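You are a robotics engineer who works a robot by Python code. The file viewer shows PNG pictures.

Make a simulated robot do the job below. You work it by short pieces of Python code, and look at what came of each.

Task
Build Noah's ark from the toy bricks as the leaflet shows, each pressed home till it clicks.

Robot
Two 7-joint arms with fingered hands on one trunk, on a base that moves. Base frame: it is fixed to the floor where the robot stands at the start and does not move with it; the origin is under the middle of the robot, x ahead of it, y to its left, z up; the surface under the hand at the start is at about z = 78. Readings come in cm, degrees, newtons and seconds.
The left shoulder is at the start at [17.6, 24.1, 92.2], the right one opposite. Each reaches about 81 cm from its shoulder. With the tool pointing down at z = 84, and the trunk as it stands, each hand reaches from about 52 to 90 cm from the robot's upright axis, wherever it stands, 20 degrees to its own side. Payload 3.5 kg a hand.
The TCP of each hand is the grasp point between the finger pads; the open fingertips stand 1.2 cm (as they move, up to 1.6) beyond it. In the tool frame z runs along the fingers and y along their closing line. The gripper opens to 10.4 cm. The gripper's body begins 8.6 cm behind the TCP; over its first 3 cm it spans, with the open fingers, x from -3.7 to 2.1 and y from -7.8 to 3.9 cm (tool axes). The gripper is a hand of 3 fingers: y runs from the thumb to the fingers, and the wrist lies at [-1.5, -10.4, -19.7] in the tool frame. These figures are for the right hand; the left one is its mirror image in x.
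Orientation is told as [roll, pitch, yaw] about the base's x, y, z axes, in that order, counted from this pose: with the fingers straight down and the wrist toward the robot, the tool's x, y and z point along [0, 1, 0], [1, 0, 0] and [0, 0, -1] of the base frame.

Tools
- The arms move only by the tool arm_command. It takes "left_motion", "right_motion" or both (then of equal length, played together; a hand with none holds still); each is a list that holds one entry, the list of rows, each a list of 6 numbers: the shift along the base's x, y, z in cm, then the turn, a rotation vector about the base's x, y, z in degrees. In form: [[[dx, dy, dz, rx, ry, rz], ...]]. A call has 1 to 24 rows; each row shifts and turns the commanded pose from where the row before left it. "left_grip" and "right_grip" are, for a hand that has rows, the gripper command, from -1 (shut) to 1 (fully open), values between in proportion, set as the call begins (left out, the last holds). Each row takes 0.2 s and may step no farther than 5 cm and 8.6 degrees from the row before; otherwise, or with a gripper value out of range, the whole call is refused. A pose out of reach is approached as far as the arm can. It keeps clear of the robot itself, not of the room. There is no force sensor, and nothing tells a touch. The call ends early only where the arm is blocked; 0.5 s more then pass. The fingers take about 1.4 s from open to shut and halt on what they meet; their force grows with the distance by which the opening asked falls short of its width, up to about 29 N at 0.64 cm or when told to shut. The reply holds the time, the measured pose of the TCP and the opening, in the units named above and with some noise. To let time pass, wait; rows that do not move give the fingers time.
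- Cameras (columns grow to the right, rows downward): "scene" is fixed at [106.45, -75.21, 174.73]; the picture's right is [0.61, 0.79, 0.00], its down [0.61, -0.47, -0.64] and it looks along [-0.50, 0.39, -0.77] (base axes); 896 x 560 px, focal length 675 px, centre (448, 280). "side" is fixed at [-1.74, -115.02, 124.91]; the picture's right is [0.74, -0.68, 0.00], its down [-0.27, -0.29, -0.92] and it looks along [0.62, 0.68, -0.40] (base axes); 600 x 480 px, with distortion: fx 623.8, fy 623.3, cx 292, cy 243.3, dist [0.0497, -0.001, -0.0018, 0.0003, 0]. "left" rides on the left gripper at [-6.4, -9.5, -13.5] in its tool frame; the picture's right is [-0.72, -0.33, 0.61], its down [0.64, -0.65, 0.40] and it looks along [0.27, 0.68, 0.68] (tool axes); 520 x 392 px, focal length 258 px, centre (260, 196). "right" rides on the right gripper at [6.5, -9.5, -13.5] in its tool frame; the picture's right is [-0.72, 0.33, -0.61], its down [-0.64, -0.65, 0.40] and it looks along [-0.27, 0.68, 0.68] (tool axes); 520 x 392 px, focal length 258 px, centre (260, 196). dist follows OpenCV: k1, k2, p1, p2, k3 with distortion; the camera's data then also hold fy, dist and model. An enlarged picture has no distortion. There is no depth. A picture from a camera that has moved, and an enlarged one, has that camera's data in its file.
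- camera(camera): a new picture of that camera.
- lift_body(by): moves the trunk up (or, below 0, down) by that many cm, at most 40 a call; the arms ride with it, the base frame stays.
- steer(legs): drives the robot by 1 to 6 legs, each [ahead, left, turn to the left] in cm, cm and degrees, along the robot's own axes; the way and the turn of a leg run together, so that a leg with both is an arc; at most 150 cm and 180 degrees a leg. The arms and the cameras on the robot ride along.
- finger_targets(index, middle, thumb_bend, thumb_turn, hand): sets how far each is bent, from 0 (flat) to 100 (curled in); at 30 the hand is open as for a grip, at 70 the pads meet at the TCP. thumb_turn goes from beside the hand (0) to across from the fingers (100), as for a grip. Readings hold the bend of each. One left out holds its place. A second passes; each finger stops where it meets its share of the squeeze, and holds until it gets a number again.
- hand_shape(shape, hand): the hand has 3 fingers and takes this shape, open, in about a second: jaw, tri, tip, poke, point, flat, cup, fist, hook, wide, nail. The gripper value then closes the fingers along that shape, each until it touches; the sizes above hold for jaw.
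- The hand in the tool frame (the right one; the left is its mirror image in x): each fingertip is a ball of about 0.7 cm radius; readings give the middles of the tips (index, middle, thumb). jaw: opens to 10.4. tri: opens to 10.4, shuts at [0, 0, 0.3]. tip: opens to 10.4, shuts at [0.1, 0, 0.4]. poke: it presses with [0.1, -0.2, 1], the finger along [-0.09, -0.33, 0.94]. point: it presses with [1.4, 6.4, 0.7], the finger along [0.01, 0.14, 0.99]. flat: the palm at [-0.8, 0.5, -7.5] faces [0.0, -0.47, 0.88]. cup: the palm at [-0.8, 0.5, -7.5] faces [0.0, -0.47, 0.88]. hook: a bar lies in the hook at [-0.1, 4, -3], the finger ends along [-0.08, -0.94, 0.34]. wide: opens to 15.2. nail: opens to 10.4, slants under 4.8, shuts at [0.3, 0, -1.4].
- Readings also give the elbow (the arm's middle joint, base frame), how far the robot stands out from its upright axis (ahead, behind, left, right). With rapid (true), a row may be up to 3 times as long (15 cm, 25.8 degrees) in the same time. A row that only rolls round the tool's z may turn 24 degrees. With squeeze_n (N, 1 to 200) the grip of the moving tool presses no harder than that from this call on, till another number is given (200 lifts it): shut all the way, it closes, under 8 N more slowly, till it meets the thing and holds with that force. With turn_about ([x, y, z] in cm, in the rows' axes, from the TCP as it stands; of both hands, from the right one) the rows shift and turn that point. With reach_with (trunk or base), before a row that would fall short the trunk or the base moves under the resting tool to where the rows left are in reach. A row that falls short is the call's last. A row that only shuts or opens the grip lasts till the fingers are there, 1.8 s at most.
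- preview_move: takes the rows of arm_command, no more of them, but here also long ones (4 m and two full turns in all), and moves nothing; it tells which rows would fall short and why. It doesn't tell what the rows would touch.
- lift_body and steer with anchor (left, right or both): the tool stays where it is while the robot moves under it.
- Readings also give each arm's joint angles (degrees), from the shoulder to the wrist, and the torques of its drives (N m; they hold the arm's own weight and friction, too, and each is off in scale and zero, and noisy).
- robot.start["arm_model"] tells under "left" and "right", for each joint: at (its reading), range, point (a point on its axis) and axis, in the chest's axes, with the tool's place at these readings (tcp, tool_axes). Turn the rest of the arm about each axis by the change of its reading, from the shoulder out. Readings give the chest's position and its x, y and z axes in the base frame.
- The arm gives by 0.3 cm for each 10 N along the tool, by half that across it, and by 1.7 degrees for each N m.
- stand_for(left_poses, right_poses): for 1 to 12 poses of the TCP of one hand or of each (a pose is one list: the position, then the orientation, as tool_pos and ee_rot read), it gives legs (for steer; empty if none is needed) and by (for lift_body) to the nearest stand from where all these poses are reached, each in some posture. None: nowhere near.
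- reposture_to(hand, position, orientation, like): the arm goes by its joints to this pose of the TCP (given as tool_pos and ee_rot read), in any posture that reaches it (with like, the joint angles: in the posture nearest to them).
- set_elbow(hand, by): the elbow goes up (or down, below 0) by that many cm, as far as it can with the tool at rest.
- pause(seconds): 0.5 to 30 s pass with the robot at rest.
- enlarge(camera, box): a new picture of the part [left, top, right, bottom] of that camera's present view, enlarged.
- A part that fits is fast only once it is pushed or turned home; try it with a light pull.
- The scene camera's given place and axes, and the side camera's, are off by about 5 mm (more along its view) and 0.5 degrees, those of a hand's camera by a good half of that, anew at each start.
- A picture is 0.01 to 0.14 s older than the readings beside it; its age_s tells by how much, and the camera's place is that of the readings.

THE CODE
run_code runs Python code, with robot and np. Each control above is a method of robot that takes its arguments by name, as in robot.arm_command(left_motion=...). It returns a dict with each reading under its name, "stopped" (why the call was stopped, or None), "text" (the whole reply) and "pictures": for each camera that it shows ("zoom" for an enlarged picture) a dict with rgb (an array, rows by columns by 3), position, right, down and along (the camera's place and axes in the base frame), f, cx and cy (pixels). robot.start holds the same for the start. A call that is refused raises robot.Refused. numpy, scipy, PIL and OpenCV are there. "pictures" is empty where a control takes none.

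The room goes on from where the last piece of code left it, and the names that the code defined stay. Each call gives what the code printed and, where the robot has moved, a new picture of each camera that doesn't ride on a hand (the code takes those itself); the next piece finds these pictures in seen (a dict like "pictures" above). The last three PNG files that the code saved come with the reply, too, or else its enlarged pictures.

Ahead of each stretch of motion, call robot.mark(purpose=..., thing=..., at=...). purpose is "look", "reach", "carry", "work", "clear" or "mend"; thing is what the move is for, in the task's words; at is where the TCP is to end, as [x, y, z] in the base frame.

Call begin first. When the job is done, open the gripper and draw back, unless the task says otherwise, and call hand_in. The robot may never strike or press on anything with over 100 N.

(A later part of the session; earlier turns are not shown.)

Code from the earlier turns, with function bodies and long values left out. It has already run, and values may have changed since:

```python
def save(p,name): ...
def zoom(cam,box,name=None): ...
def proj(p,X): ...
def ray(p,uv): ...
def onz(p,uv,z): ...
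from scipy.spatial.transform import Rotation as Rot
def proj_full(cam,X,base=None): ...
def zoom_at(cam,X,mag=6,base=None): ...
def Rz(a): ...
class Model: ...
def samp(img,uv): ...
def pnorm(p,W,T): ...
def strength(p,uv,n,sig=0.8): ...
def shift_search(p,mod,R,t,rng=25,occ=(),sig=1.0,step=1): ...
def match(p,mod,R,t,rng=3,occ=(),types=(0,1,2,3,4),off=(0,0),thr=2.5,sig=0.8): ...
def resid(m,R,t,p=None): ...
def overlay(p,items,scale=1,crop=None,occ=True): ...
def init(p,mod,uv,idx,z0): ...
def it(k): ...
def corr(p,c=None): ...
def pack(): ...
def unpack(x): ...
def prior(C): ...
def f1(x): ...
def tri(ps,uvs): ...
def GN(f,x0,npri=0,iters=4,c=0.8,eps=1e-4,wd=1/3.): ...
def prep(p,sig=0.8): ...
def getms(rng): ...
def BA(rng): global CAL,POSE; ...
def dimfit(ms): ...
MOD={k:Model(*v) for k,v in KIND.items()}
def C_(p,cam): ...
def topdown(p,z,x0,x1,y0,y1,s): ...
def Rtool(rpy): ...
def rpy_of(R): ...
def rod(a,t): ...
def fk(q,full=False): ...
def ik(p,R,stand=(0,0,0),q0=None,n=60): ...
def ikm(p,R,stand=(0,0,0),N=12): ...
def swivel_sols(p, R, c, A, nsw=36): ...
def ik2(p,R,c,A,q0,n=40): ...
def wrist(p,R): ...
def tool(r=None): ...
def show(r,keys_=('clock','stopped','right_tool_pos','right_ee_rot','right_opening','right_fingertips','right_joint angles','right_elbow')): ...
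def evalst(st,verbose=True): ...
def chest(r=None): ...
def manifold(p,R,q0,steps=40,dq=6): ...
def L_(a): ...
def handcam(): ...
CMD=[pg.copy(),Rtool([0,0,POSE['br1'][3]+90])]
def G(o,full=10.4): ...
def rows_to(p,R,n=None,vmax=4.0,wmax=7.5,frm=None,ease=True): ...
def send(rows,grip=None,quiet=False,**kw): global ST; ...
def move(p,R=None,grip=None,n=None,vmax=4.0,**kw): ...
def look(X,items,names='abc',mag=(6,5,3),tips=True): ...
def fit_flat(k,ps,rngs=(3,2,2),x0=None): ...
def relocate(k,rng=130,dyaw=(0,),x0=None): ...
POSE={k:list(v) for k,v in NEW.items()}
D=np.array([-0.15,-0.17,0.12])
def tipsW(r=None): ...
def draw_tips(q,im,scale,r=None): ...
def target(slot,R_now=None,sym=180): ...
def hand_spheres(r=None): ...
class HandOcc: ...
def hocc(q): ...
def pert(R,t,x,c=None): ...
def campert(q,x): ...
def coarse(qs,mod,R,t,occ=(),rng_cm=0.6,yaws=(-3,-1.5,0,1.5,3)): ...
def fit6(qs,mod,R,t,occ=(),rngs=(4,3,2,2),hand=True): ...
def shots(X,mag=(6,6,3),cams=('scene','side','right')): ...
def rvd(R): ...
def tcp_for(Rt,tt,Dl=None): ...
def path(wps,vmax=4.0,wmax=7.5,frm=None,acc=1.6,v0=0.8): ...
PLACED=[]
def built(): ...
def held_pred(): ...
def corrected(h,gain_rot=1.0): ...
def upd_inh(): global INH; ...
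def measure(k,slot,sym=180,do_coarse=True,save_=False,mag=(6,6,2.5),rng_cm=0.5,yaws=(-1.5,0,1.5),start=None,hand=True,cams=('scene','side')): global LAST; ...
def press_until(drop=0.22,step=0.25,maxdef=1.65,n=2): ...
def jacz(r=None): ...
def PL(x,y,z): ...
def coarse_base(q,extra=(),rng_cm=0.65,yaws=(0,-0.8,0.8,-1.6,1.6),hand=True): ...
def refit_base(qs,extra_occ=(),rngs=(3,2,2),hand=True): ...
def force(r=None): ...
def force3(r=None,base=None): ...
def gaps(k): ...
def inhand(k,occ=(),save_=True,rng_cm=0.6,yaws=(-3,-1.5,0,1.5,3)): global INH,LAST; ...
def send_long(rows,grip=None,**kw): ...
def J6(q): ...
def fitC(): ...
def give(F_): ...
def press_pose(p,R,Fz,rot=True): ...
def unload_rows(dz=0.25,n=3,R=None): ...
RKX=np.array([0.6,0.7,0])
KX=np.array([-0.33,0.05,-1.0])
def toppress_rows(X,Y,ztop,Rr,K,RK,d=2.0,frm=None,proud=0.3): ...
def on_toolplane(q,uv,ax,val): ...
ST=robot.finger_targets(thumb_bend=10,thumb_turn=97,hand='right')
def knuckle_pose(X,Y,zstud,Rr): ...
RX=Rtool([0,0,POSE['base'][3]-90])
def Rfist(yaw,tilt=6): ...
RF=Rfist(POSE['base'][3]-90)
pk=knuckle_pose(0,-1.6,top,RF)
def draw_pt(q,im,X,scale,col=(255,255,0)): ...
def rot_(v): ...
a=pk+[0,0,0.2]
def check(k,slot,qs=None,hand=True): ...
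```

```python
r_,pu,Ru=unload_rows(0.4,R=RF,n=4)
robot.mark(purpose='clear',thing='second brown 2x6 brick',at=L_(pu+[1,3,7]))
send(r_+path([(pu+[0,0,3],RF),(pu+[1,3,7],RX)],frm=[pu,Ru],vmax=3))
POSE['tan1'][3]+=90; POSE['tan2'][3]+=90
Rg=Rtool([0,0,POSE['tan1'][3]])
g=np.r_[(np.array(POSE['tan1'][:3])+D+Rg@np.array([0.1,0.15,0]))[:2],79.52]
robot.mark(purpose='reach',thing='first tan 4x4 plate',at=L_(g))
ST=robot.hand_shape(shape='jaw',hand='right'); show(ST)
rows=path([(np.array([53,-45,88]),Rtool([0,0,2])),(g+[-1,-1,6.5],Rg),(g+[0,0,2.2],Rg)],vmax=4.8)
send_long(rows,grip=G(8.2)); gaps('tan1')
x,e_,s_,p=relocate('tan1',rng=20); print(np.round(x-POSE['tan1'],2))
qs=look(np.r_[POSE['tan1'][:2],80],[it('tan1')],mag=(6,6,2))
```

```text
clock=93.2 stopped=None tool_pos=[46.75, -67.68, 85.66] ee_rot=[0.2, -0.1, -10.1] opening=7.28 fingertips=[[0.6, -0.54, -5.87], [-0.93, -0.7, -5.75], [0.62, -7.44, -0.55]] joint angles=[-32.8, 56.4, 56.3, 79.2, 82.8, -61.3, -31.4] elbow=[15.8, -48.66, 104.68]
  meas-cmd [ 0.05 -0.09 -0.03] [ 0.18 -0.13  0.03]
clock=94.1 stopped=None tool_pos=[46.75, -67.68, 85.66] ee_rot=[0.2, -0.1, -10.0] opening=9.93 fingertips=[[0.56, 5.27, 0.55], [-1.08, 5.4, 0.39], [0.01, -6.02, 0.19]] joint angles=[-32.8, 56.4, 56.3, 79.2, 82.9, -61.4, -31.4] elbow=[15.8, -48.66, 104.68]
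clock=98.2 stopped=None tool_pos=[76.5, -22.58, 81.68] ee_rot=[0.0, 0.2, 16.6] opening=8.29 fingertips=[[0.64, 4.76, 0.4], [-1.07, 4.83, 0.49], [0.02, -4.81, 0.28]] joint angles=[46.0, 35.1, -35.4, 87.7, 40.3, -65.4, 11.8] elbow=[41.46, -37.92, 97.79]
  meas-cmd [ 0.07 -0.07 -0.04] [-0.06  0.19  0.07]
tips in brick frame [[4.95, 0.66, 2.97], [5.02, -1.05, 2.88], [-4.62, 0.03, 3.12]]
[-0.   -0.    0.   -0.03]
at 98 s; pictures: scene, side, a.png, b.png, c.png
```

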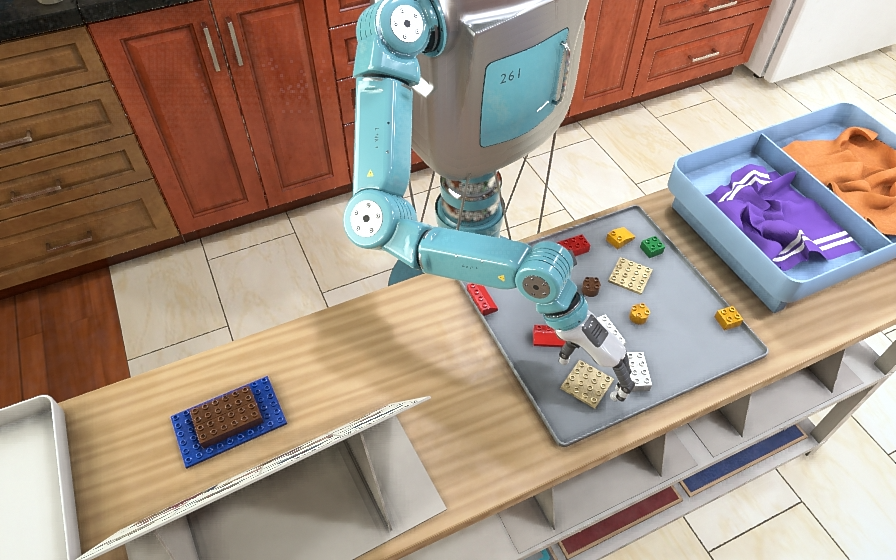

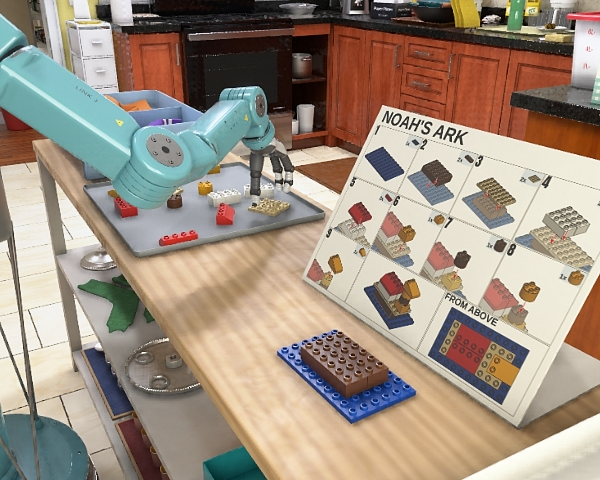

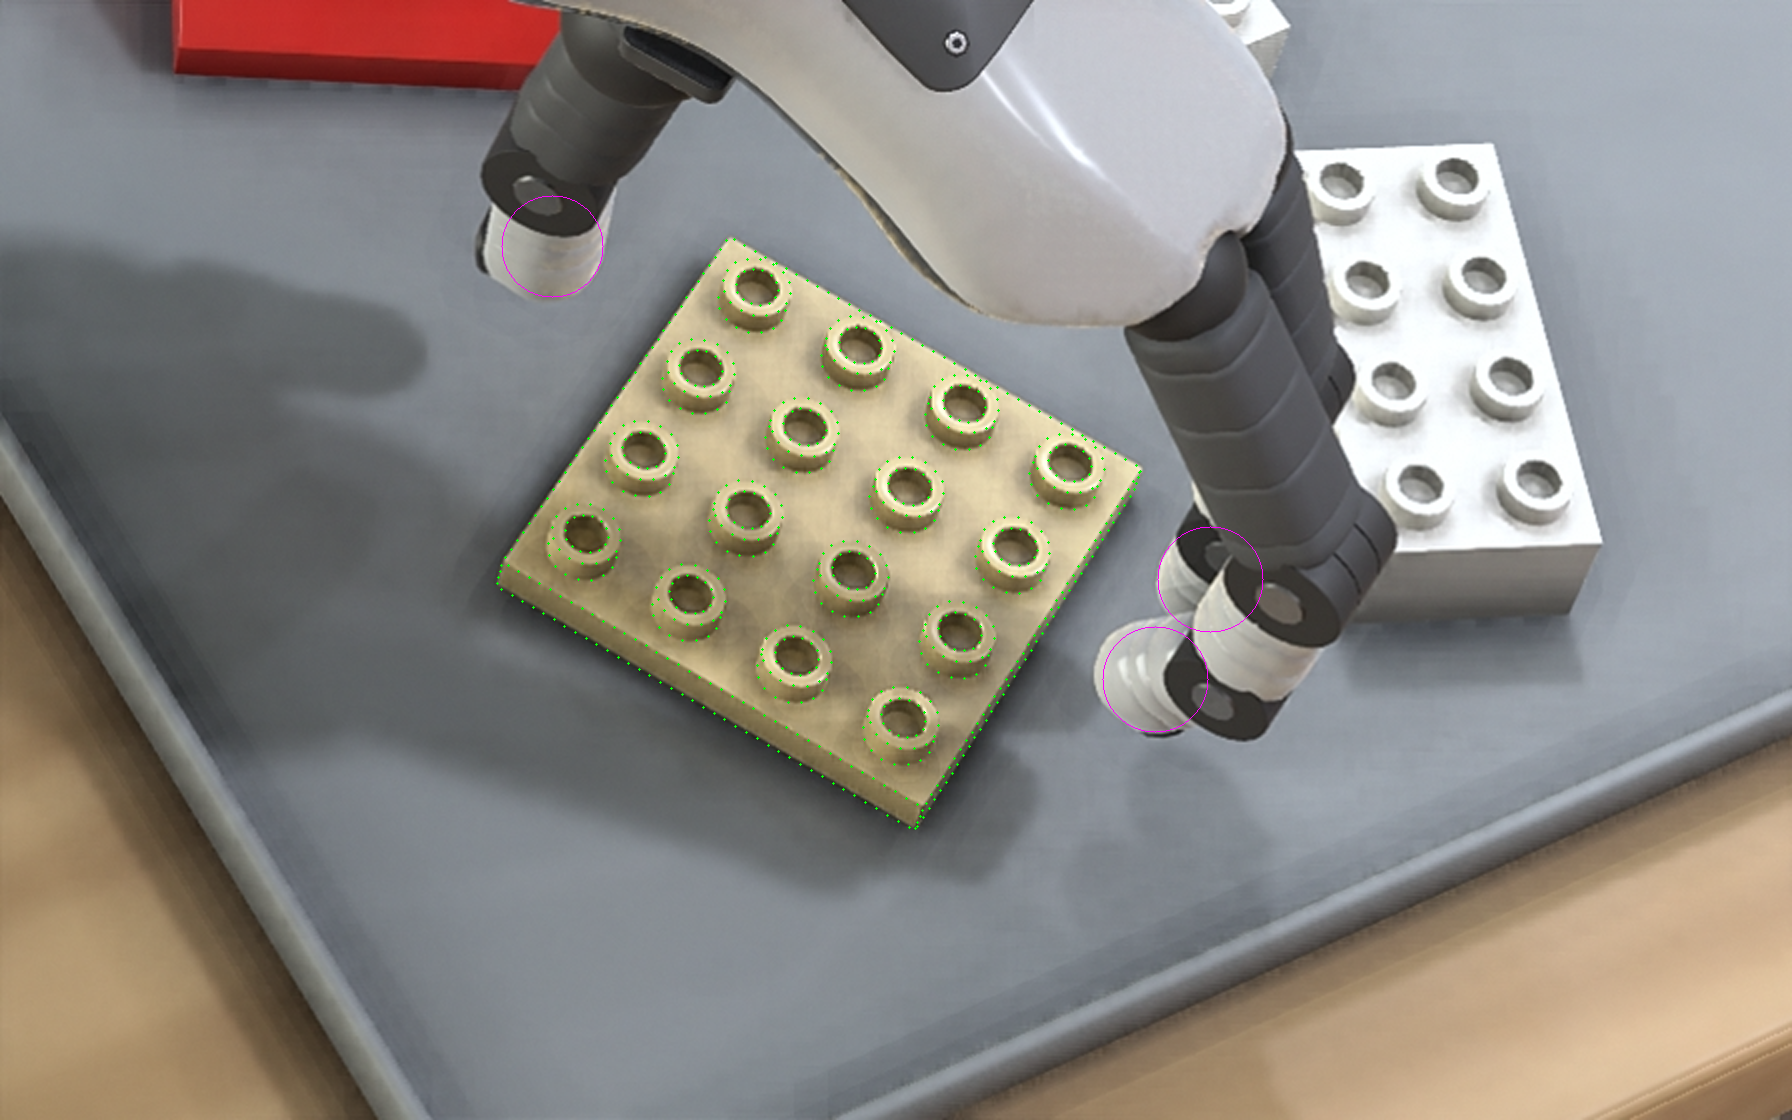

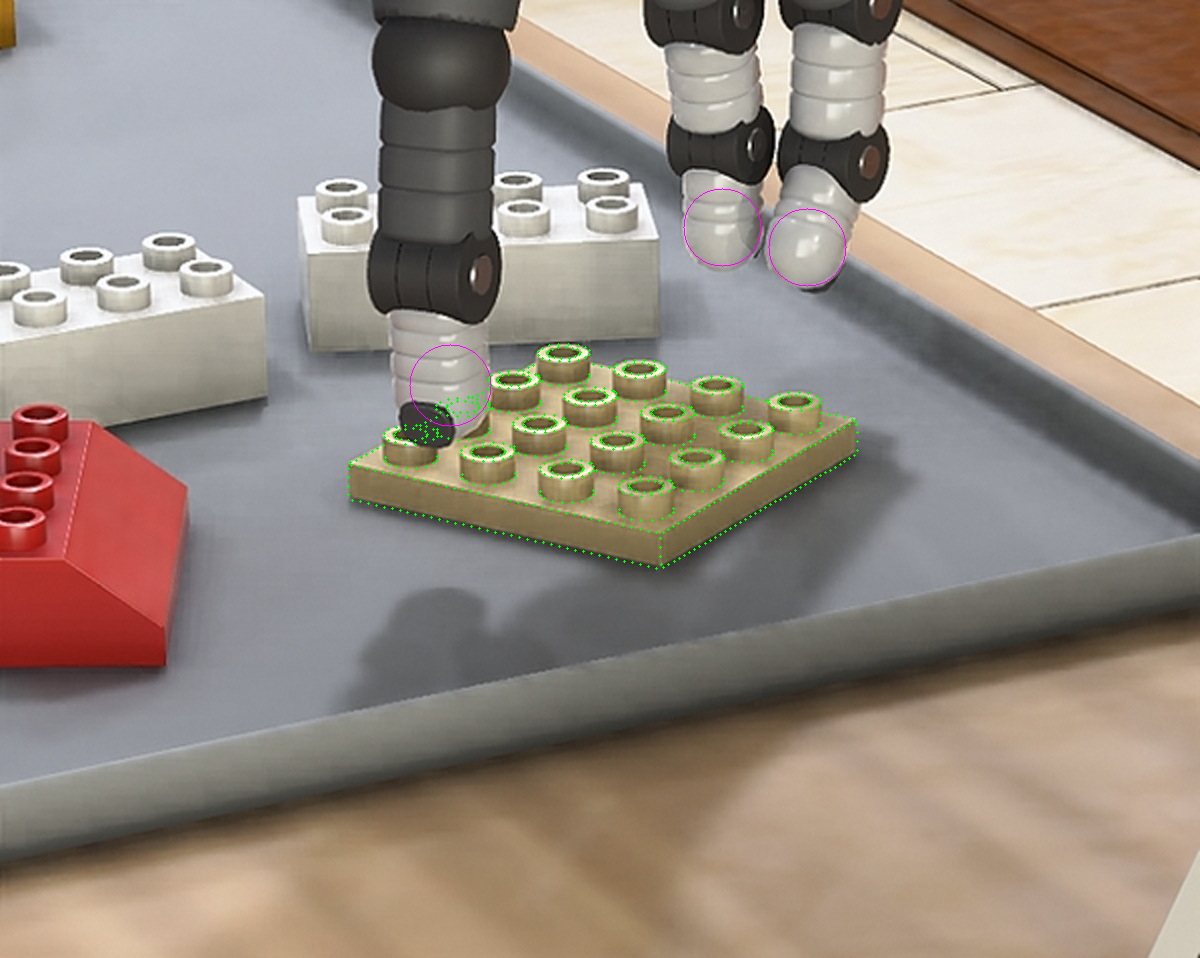

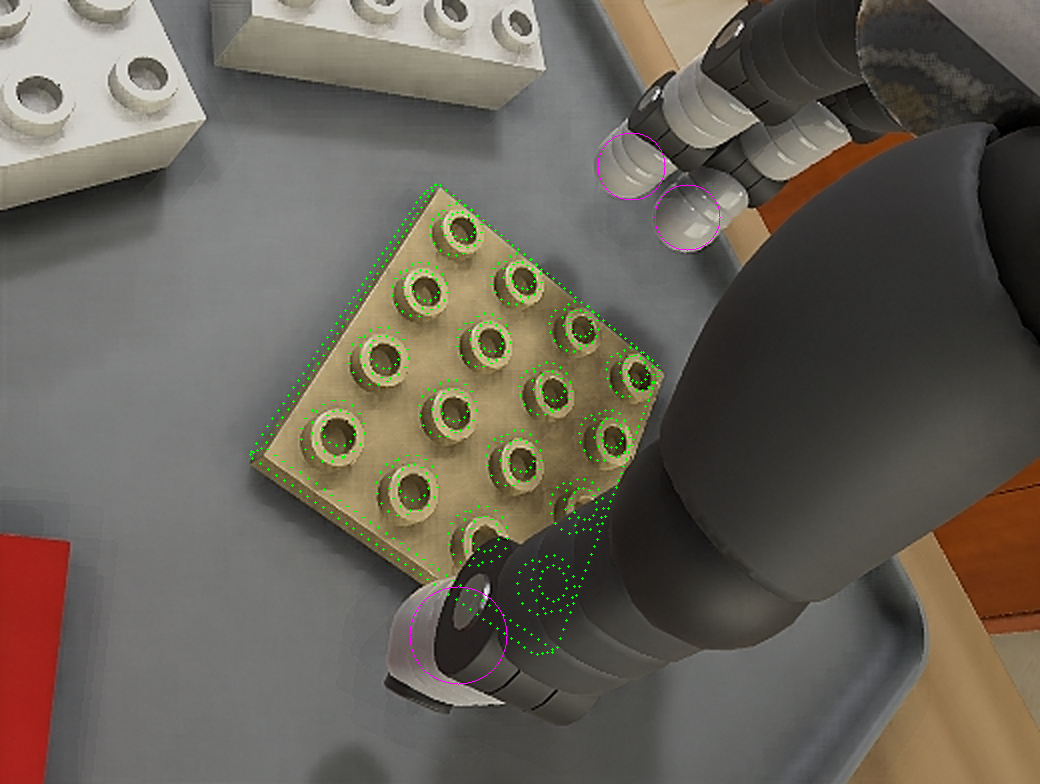

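```python
t0=np.array(ST['right_joint torques'])
move(g-Rg@np.array([0,0.1,0]),n=5); gaps('tan1'); print(force3())
qs=look(np.r_[POSE['tan1'][:2],79],[],mag=(6,6,2))
```

```text
clock=99.5 stopped=None tool_pos=[76.46, -22.59, 79.53] ee_rot=[0.0, -0.2, 16.6] opening=8.24 fingertips=[[0.64, 4.76, 0.4], [-1.04, 4.7, 0.42], [0.02, -4.81, 0.28]] joint angles=[44.1, 34.5, -35.7, 85.8, 39.2, -61.9, 11.2] elbow=[40.84, -37.41, 97.16]
  meas-cmd [ 0.12 -0.05  0.01] [ 0.06 -0.19  0.07]
tips in brick frame [[4.91, 0.67, 0.85], [4.86, -1.01, 0.83], [-4.66, 0.03, 0.94]]
(array([ 0.1, -0.4,  4. ]), array([ 0.18, -0.07,  0.14, -0.19,  0.07, -0.02,  0.04]))
at 100 s; pictures: scene, side, a.png, b.png, c.png
```

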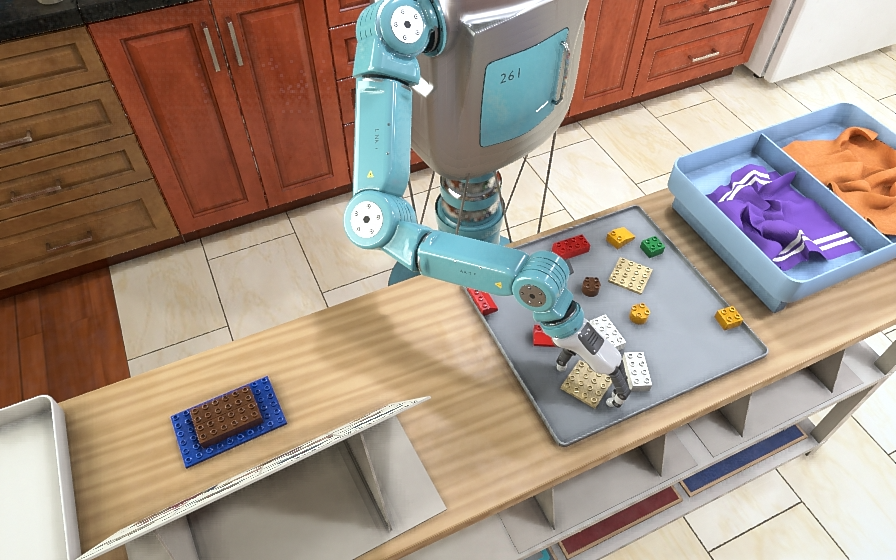

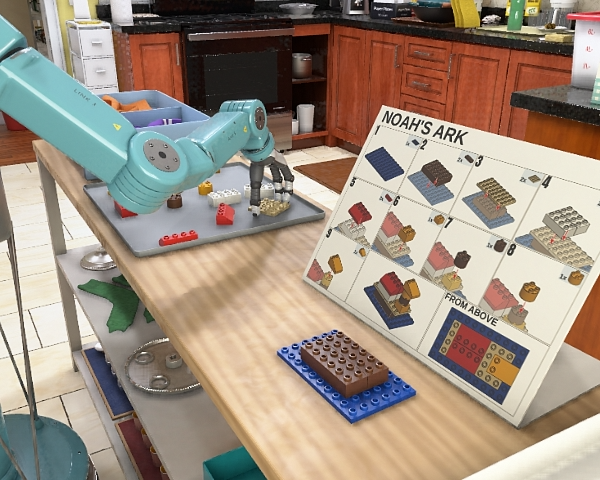

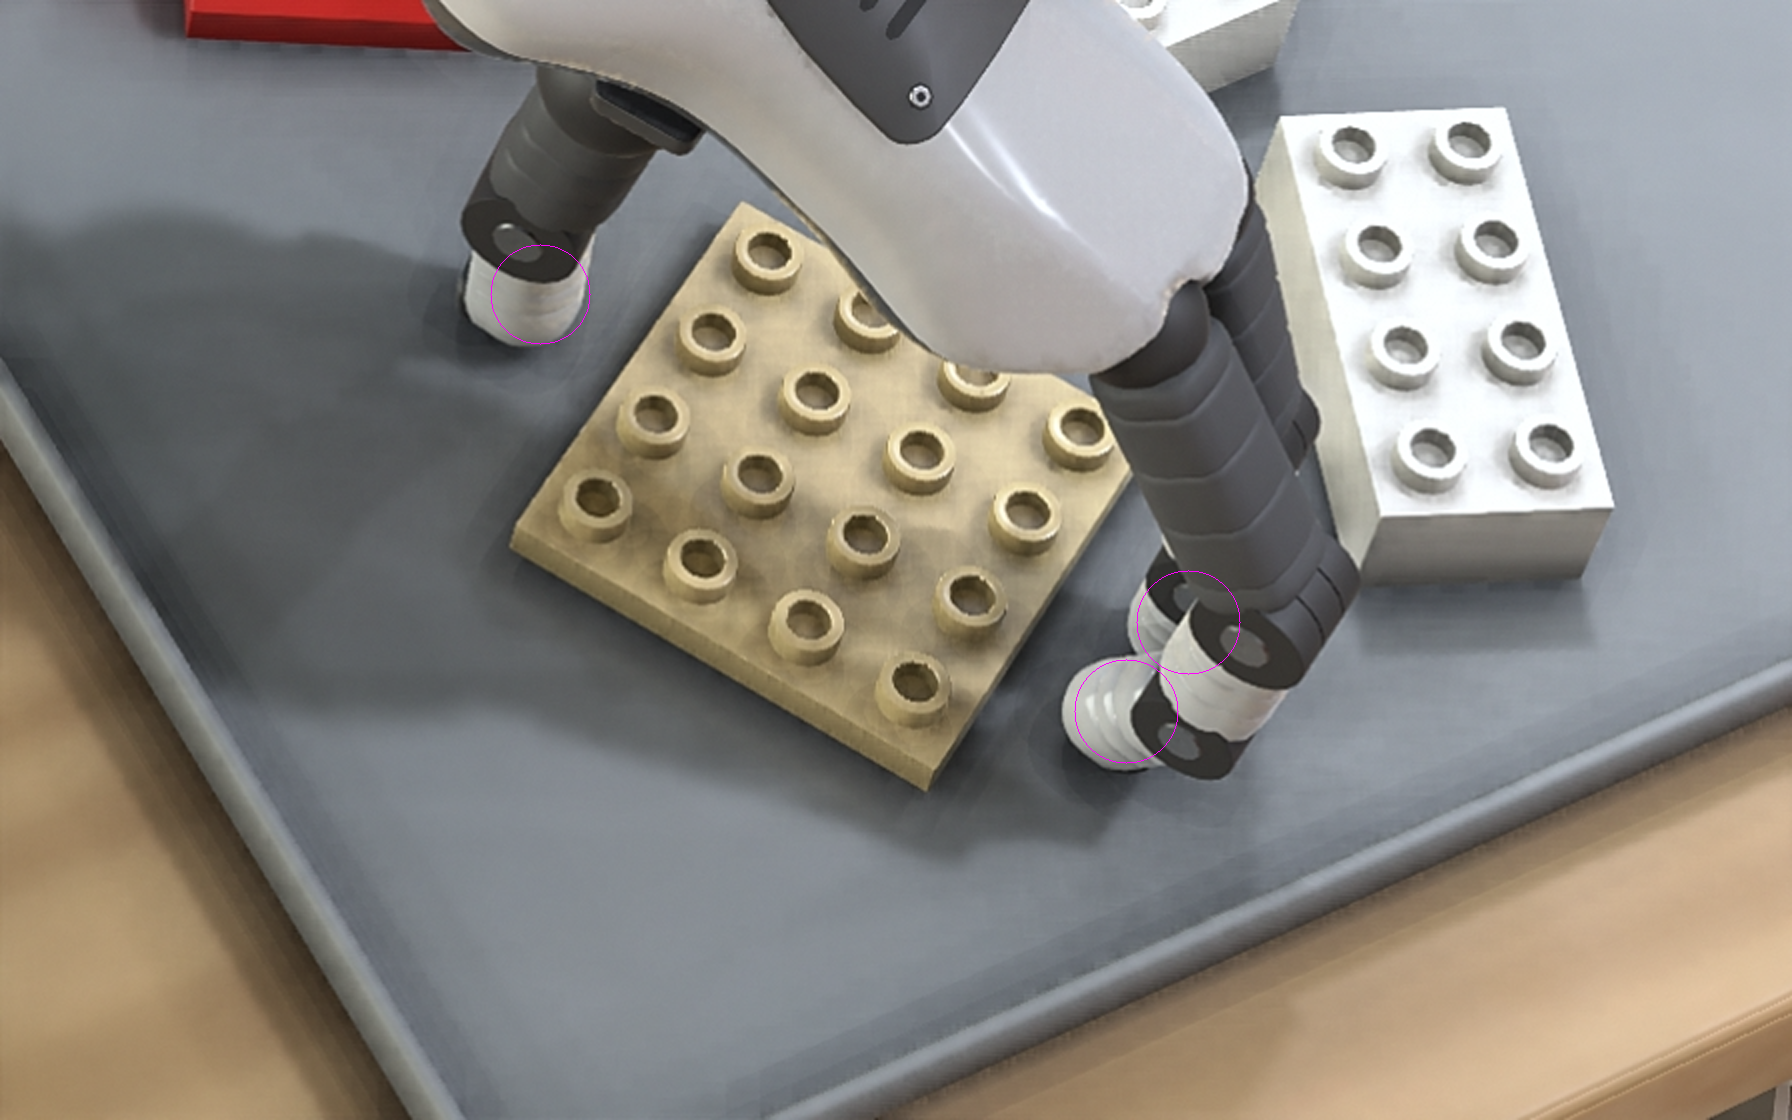

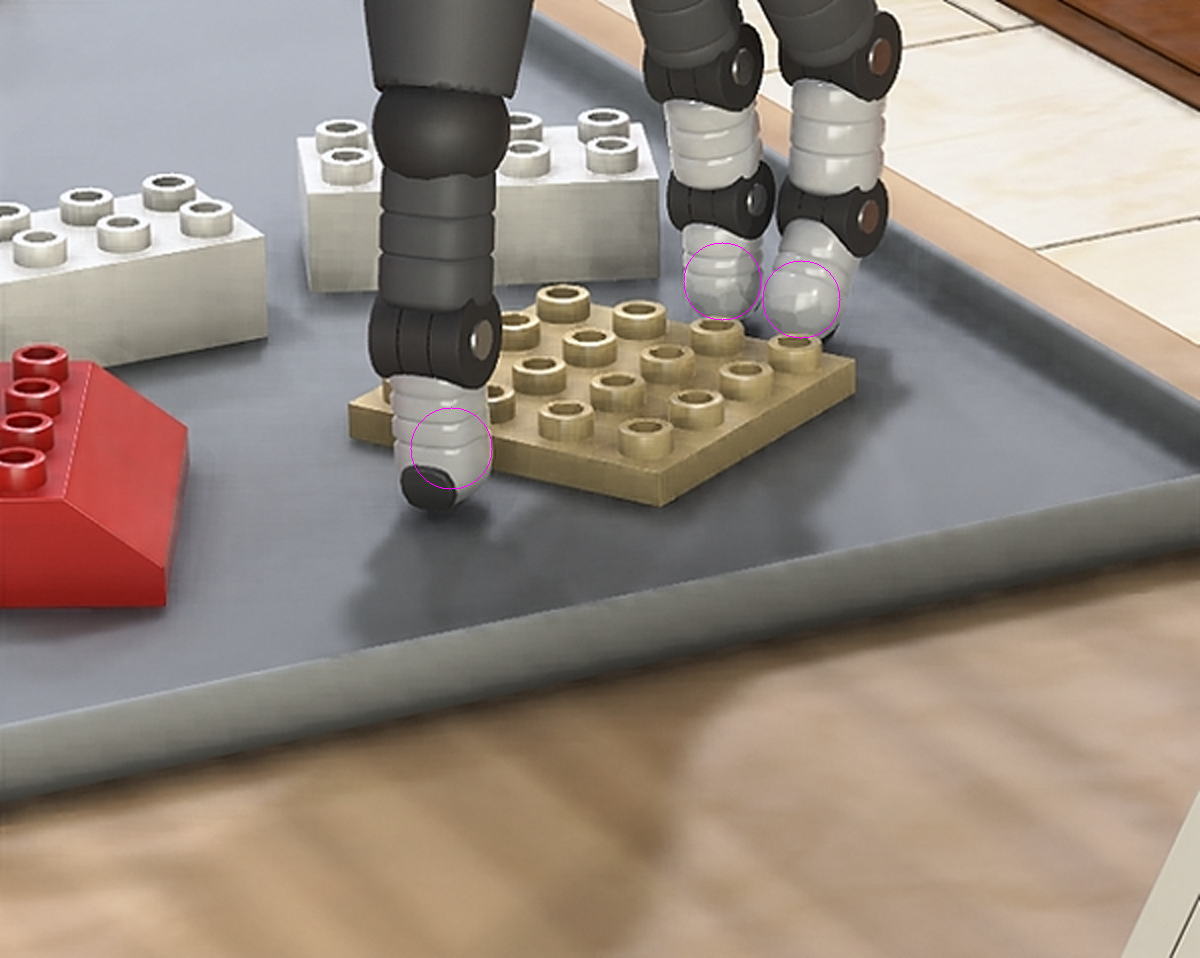

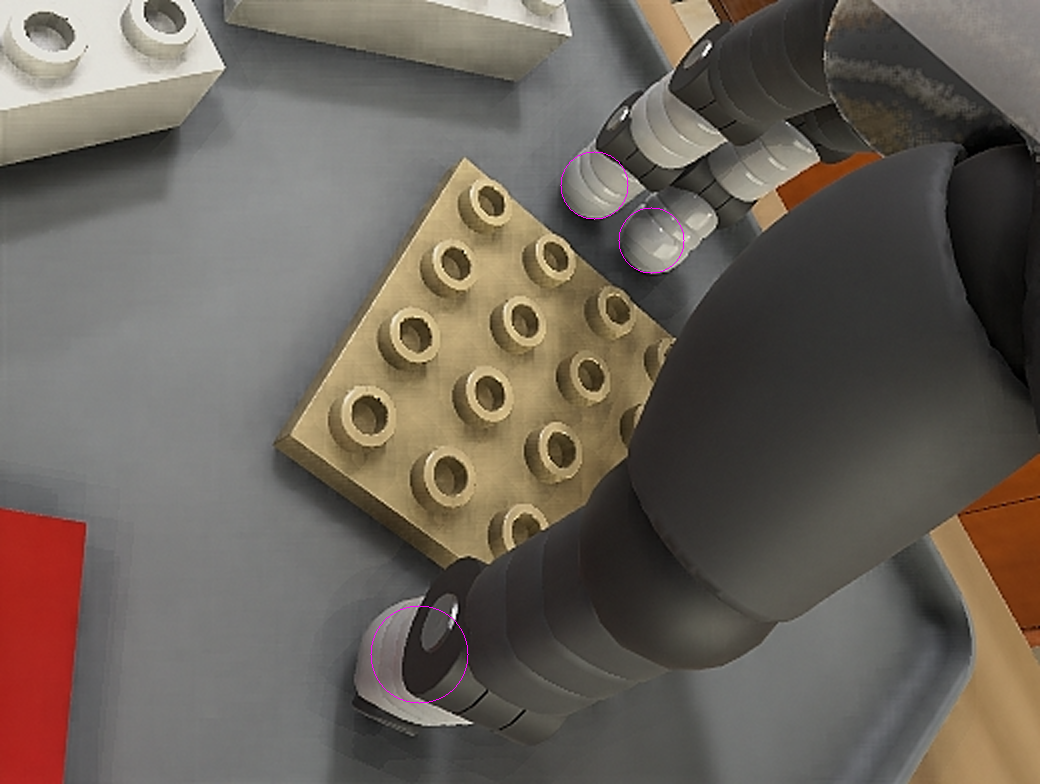

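```python
send([[0,0,0.06,0,0,0]]+[[0]*6]*5,grip=-1,squeeze_n=10); print(ST['right_bend'],force3()); gaps('tan1')
inhand('tan1')
```

```text
clock=101.4 stopped=None tool_pos=[76.37, -22.57, 79.62] ee_rot=[0.0, -0.1, 16.5] opening=5.79 fingertips=[[0.56, 3.59, 0.38], [-1.09, 3.57, 0.38], [-0.05, -3.62, 0.34]] joint angles=[44.2, 34.5, -35.7, 85.8, 39.3, -62.2, 11.2] elbow=[40.84, -37.41, 97.16]
  meas-cmd [ 0.03 -0.03  0.04] [ 0.03 -0.1  -0.03]
[48.0, 48.0, 47.0, 100.0] (array([-1.4, -0.5,  5.4]), array([ 0.89, -0.79,  0.27, -0.57,  0.07, -0.2 , -0.04]))
tips in brick frame [[3.66, 0.62, 0.95], [3.64, -1.03, 0.95], [-3.55, 0.02, 0.98]]
moved by [-0.06 -0.02  0.  ] [-0.02  0.05 -0.25] [('scene', 721, 0.25), ('side', 632, 0.37)] [0.01 0.01 0.01 0.15 0.16 0.12]
in hand [-0.06 -0.13  1.33]
at 101 s; pictures: scene, side, a.png, b.png, c.png
```

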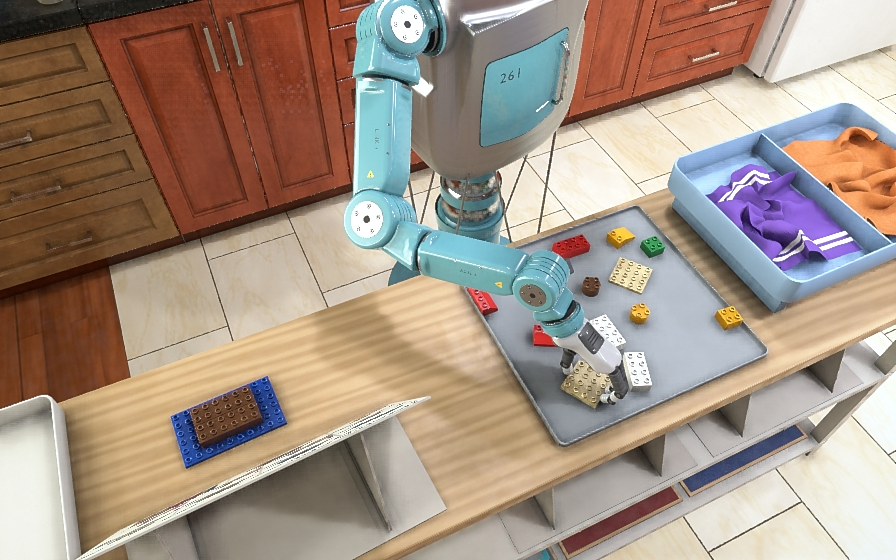

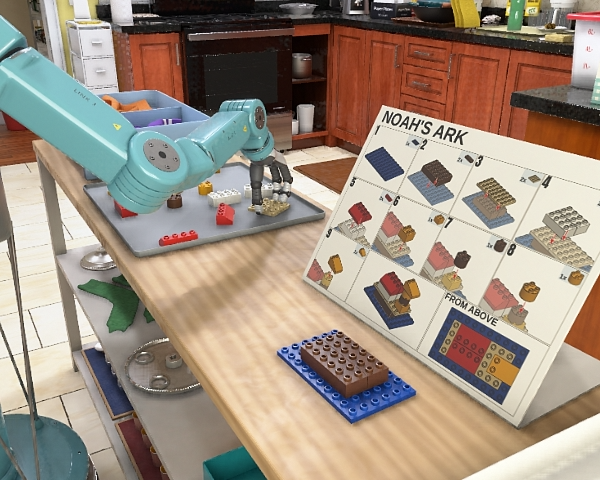

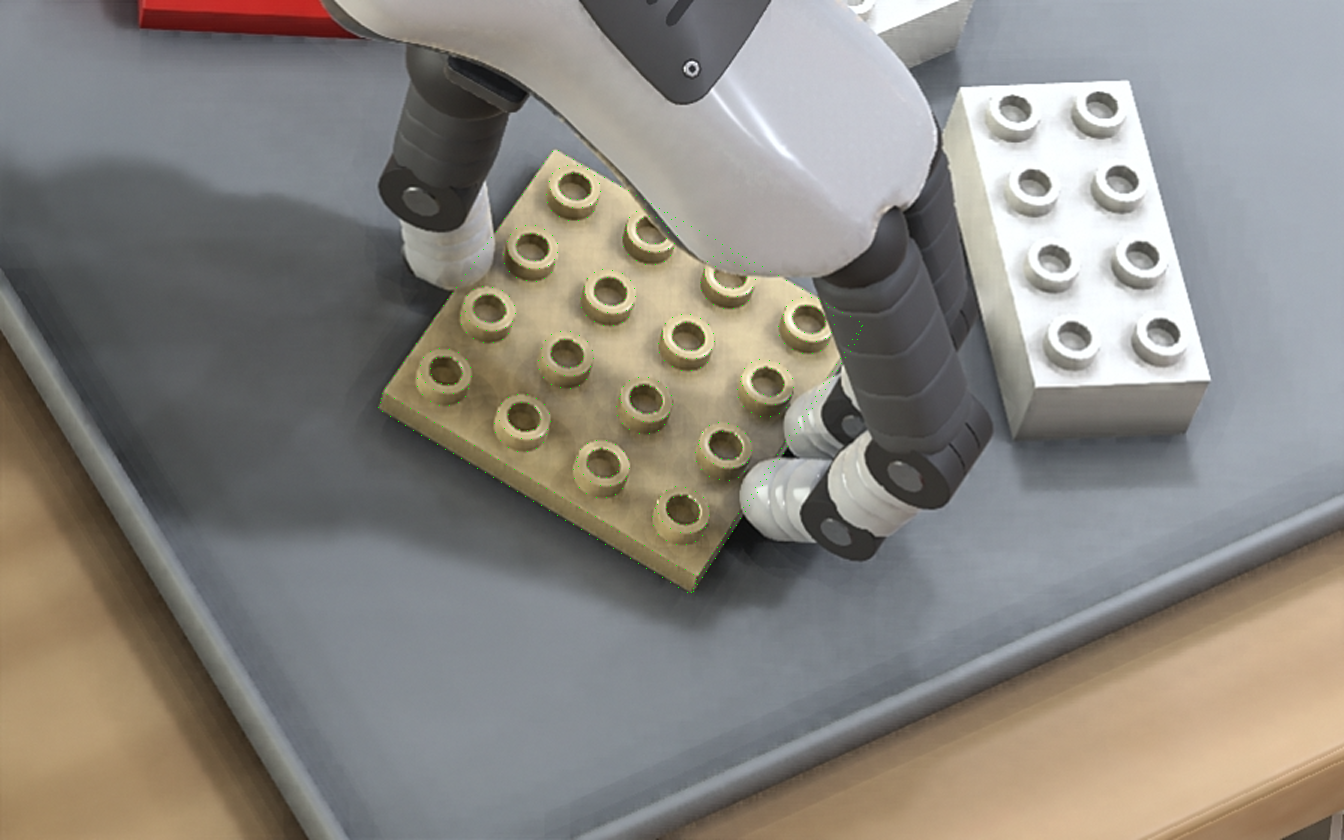

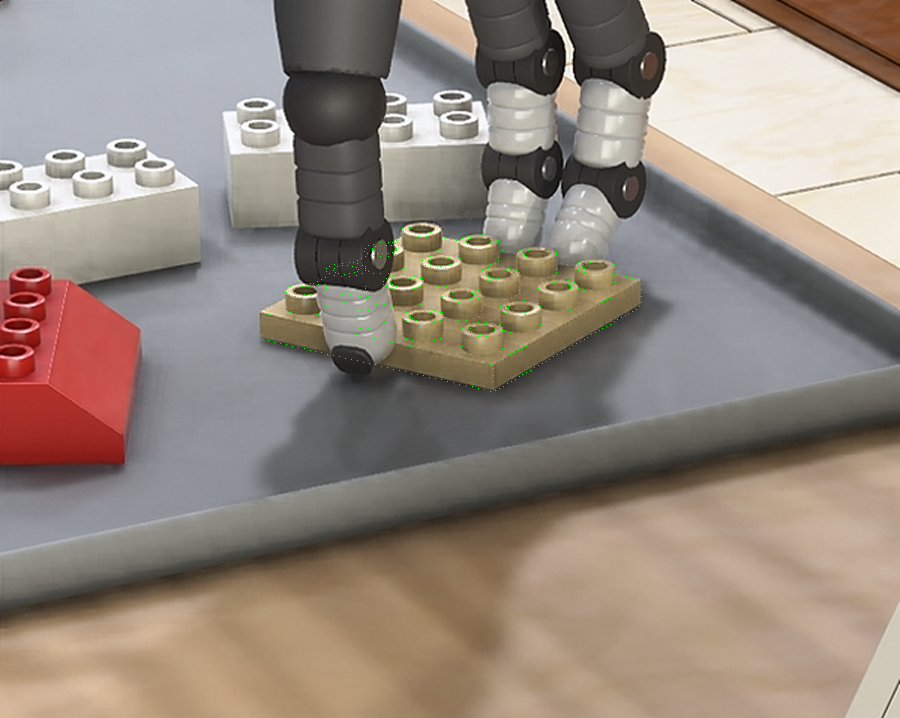

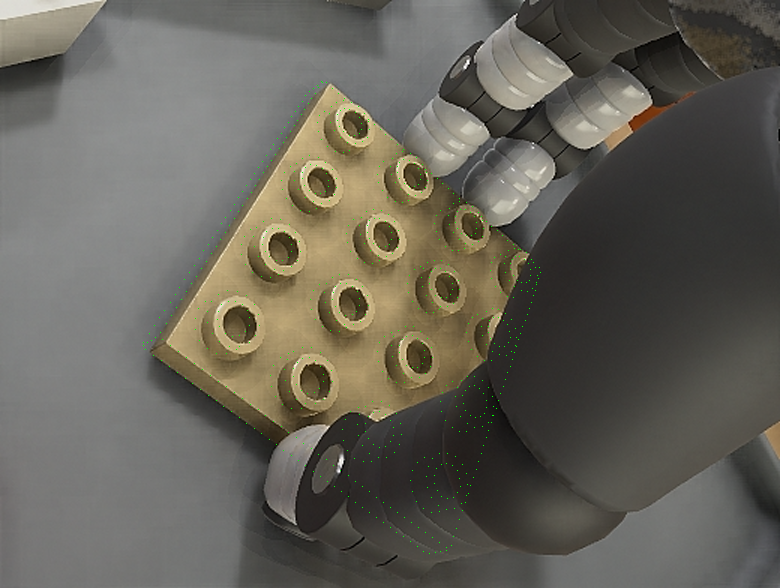

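```python
Rt,tt=target('tanB',Rz(-27)@LAST['R'],90)
robot.mark(purpose='carry',thing='first tan 4x4 plate',at=L_(tcp_for(Rt,tt)[0]))
send([[0,0,0.3,0,0,0],[0,0,0.5,0,0,0],[0,0,0.7,0,0,0]])
def refit_held(k,occ=(),rng_cm=0.6,yaws=(-1.5,0,1.5),cams=('scene','side')):
    global LAST
    R0_,t0_=held_pred(); qs=shots(t0_+[0,0,0.8],(6,6,2.5),cams)
    R,t,e_=coarse(qs[:2],MOD[k],R0_,t0_,occ=occ,rng_cm=rng_cm,yaws=yaws); R,t,info,sd_=fit6(qs[:2],MOD[k],R,t,occ=occ)
    print('slip',np.round(t-t0_,2),np.round(rvd(R@R0_.T),2),info); LAST=dict(R=R,t=t,qs=qs); upd_inh()
refit_held('tan1')
```

```text
clock=102.5 stopped=None tool_pos=[76.27, -22.64, 80.96] ee_rot=[0.0, -0.1, 16.5] opening=4.02 fingertips=[[0.59, 2.53, 0.41], [-1.09, 2.78, 0.36], [0.03, -2.5, 0.13]] joint angles=[45.0, 35.0, -35.3, 87.6, 39.8, -64.2, 11.8] elbow=[41.2, -37.7, 97.51]
  meas-cmd [-0.07 -0.1  -0.12] [ 0.03 -0.1  -0.03]
slip [-0.13  0.19 -0.76] [-0.37  1.17  0.47] [('scene', 423, 0.94), ('side', 434, 0.88)]
at 103 s; pictures: scene, side, 361_zoom.png, 362_zoom.png
```

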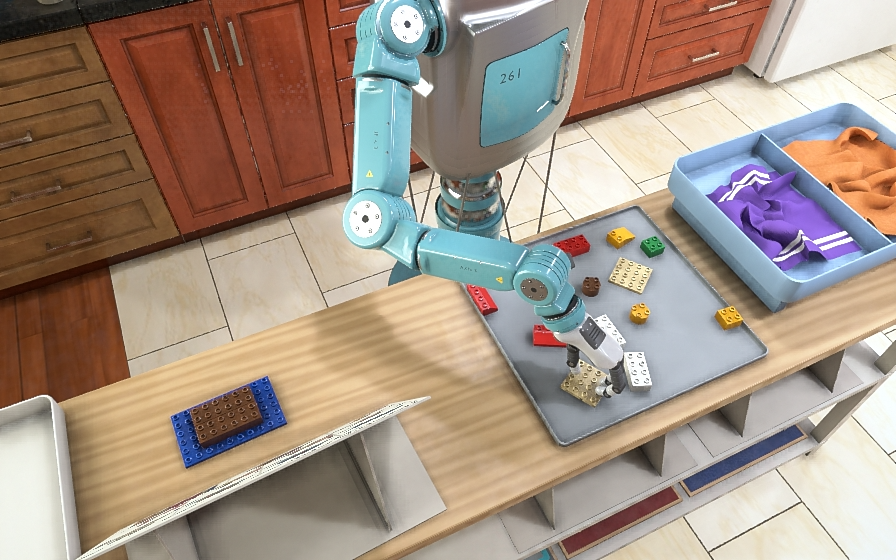

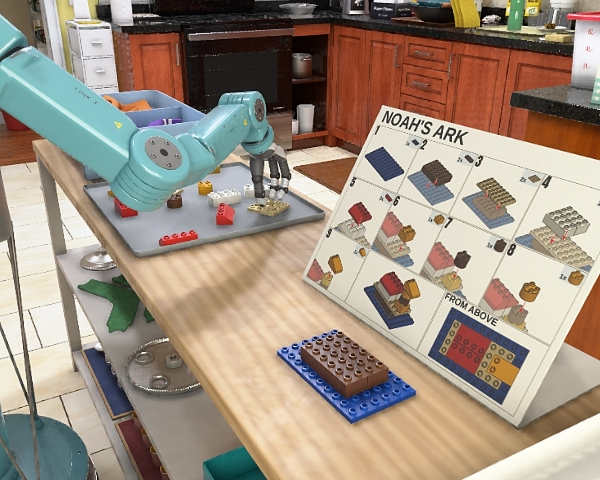

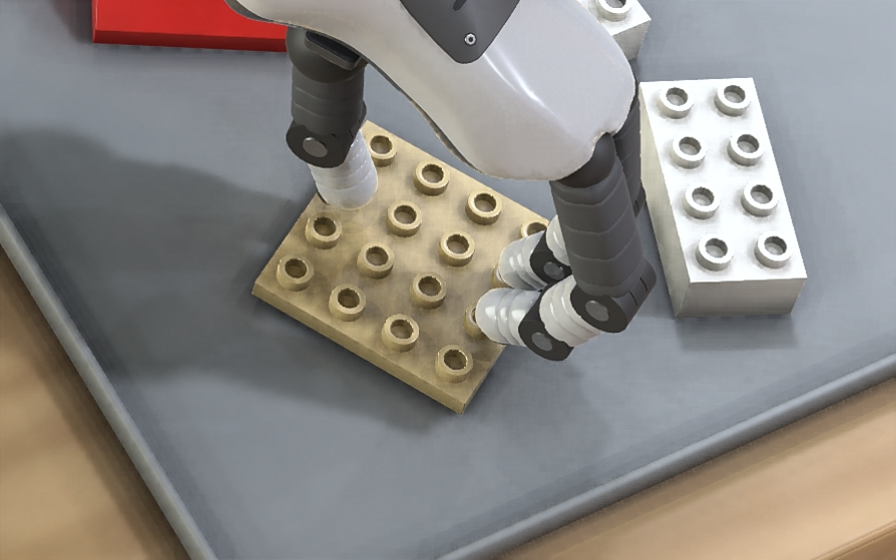

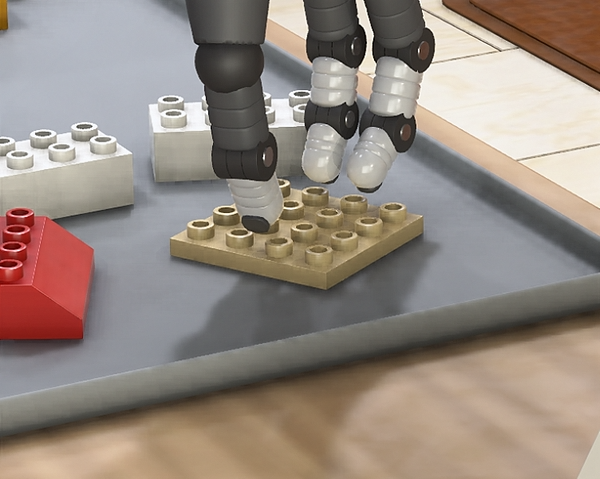

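```python
x,e_,s_,p=relocate('tan1',rng=30,dyaw=(-2,0,2)); print(np.round(x-POSE['tan1'],2),e_); POSE['tan1']=list(x)
def plate_grasp(k,tilt=2.3,gap=0.45):
    Rg=Rfist(POSE[k][3],tilt)
    Rg=Rtool([0,0,POSE[k][3]]); Rg=Rg@(Rg.T@Rfist(POSE[k][3],tilt)).T      # thumb side down
    Rb=Rz(POSE[k][3])
    th=np.array(POSE[k][:3])+D+Rb@np.array([-3.185-0.7-gap,0.1,0.76])   # where the thumb's tip centre goes
    return th-Rg@np.array([0,-5.92,0.2]),Rg
g,Rg=plate_grasp('tan1'); print(g,rpy_of(Rg),'finger height',(g+Rg@np.array([-1.1,2.3,0.43]))[2]-78.29)
robot.mark(purpose='mend',thing='first tan 4x4 plate',at=L_(g))
send(path([(CMD[0]+[0,0,0.8],CMD[1]),(g+[0,0,2.4],Rg)],vmax=1.2,acc=0.4,v0=0.5),grip=1)
ST=robot.finger_targets(index=54,middle=54,hand='right'); show(ST); print(ST['right_bend']); gaps('tan1')
```

```text
[-0.17  0.04  0.    0.28] 0.30778225816077
[ 77.62992621 -22.06066007  79.48960768] [ 1.59027734e-15 -2.30000000e+00  1.68105372e+01] finger height 0.862257217172214
clock=105.2 stopped=None tool_pos=[77.6, -22.13, 81.81] ee_rot=[0.1, -2.4, 16.7] opening=10.19 fingertips=[[0.54, 5.86, 0.26], [-1.08, 5.84, 0.36], [-0.01, -5.93, 0.13]] joint angles=[46.0, 34.1, -35.0, 86.5, 39.4, -62.4, 11.2] elbow=[41.39, -37.76, 97.86]
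  meas-cmd [-0.03 -0.07 -0.08] [ 0.12 -0.07 -0.11]
clock=106.5 stopped=None tool_pos=[77.58, -22.13, 81.8] ee_rot=[0.1, -2.4, 16.7] opening=8.47 fingertips=[[0.72, 4.01, 0.54], [-1.11, 3.28, 0.39], [-0.01, -5.93, 0.13]] joint angles=[45.9, 34.1, -35.0, 86.5, 39.4, -62.4, 11.2] elbow=[41.39, -37.76, 97.86]
[43.0, 50.0, 33.0, 97.0]
tips in brick frame [[5.53, 0.76, 3.14], [4.8, -1.07, 3.25], [-4.42, 0.05, 3.13]]
at 107 s; pictures: scene, side, 364_zoom.png
```

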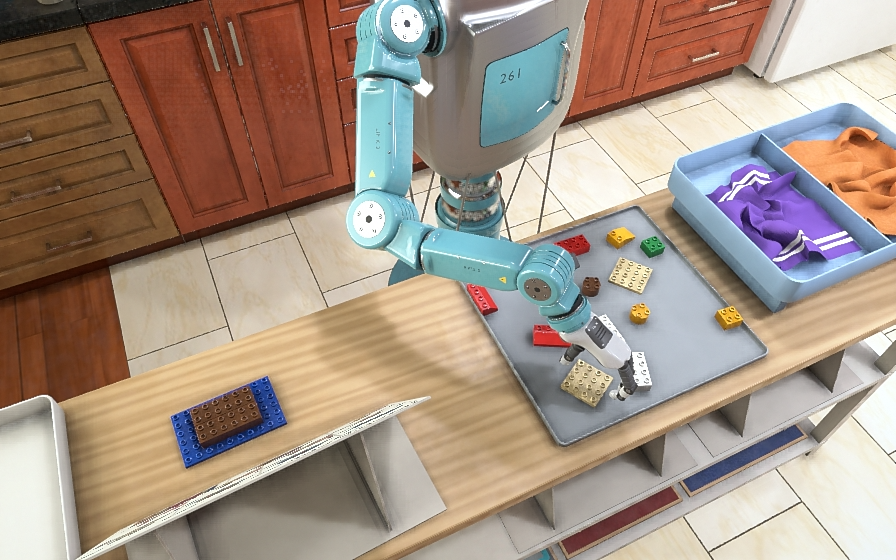

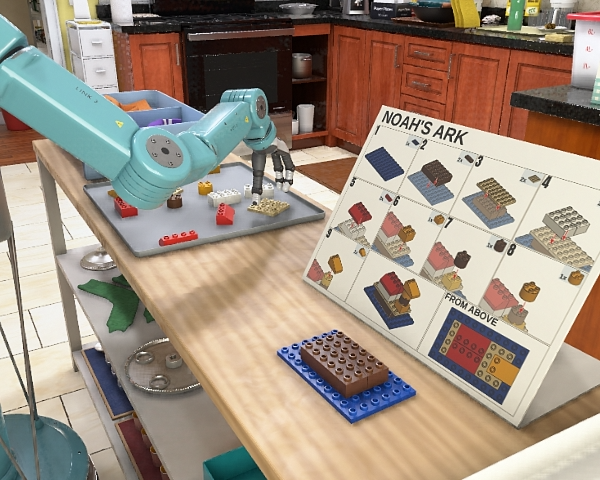

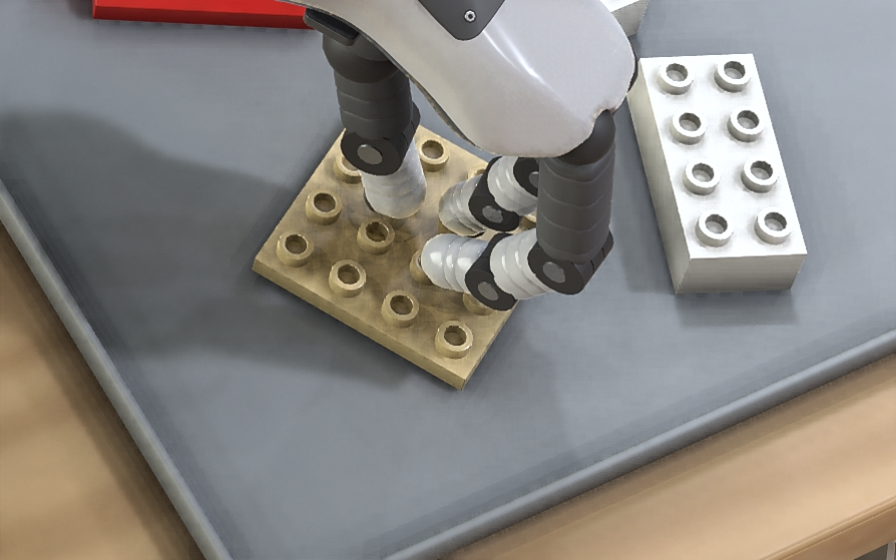

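```python
move(g+[0,0,1.0]+Rz(POSE['tan1'][3])@[0.1,0,0],n=5); print(ST['right_bend']); gaps('tan1'); t0=np.array(ST['right_joint torques'])
qs=look(np.r_[POSE['tan1'][:2],79],[it('tan1')],mag=(6,6,2))
```

```text
clock=107.9 stopped=None tool_pos=[77.72, -22.28, 80.39] ee_rot=[0.1, -2.4, 16.8] opening=8.02 fingertips=[[0.7, 3.49, 0.62], [-1.03, 2.82, 0.38], [-0.01, -5.93, 0.13]] joint angles=[45.1, 33.5, -35.3, 84.8, 38.9, -60.4, 10.5] elbow=[41.48, -36.99, 97.21]
  meas-cmd [-0.01 -0.25 -0.1 ] [ 0.12 -0.07 -0.01]
[46.0, 54.0, 33.0, 97.0]
tips in brick frame [[5.11, 0.56, 1.63], [4.43, -1.17, 1.83], [-4.32, -0.14, 1.72]]
at 108 s; pictures: scene, side, a.png, b.png, c.png
```

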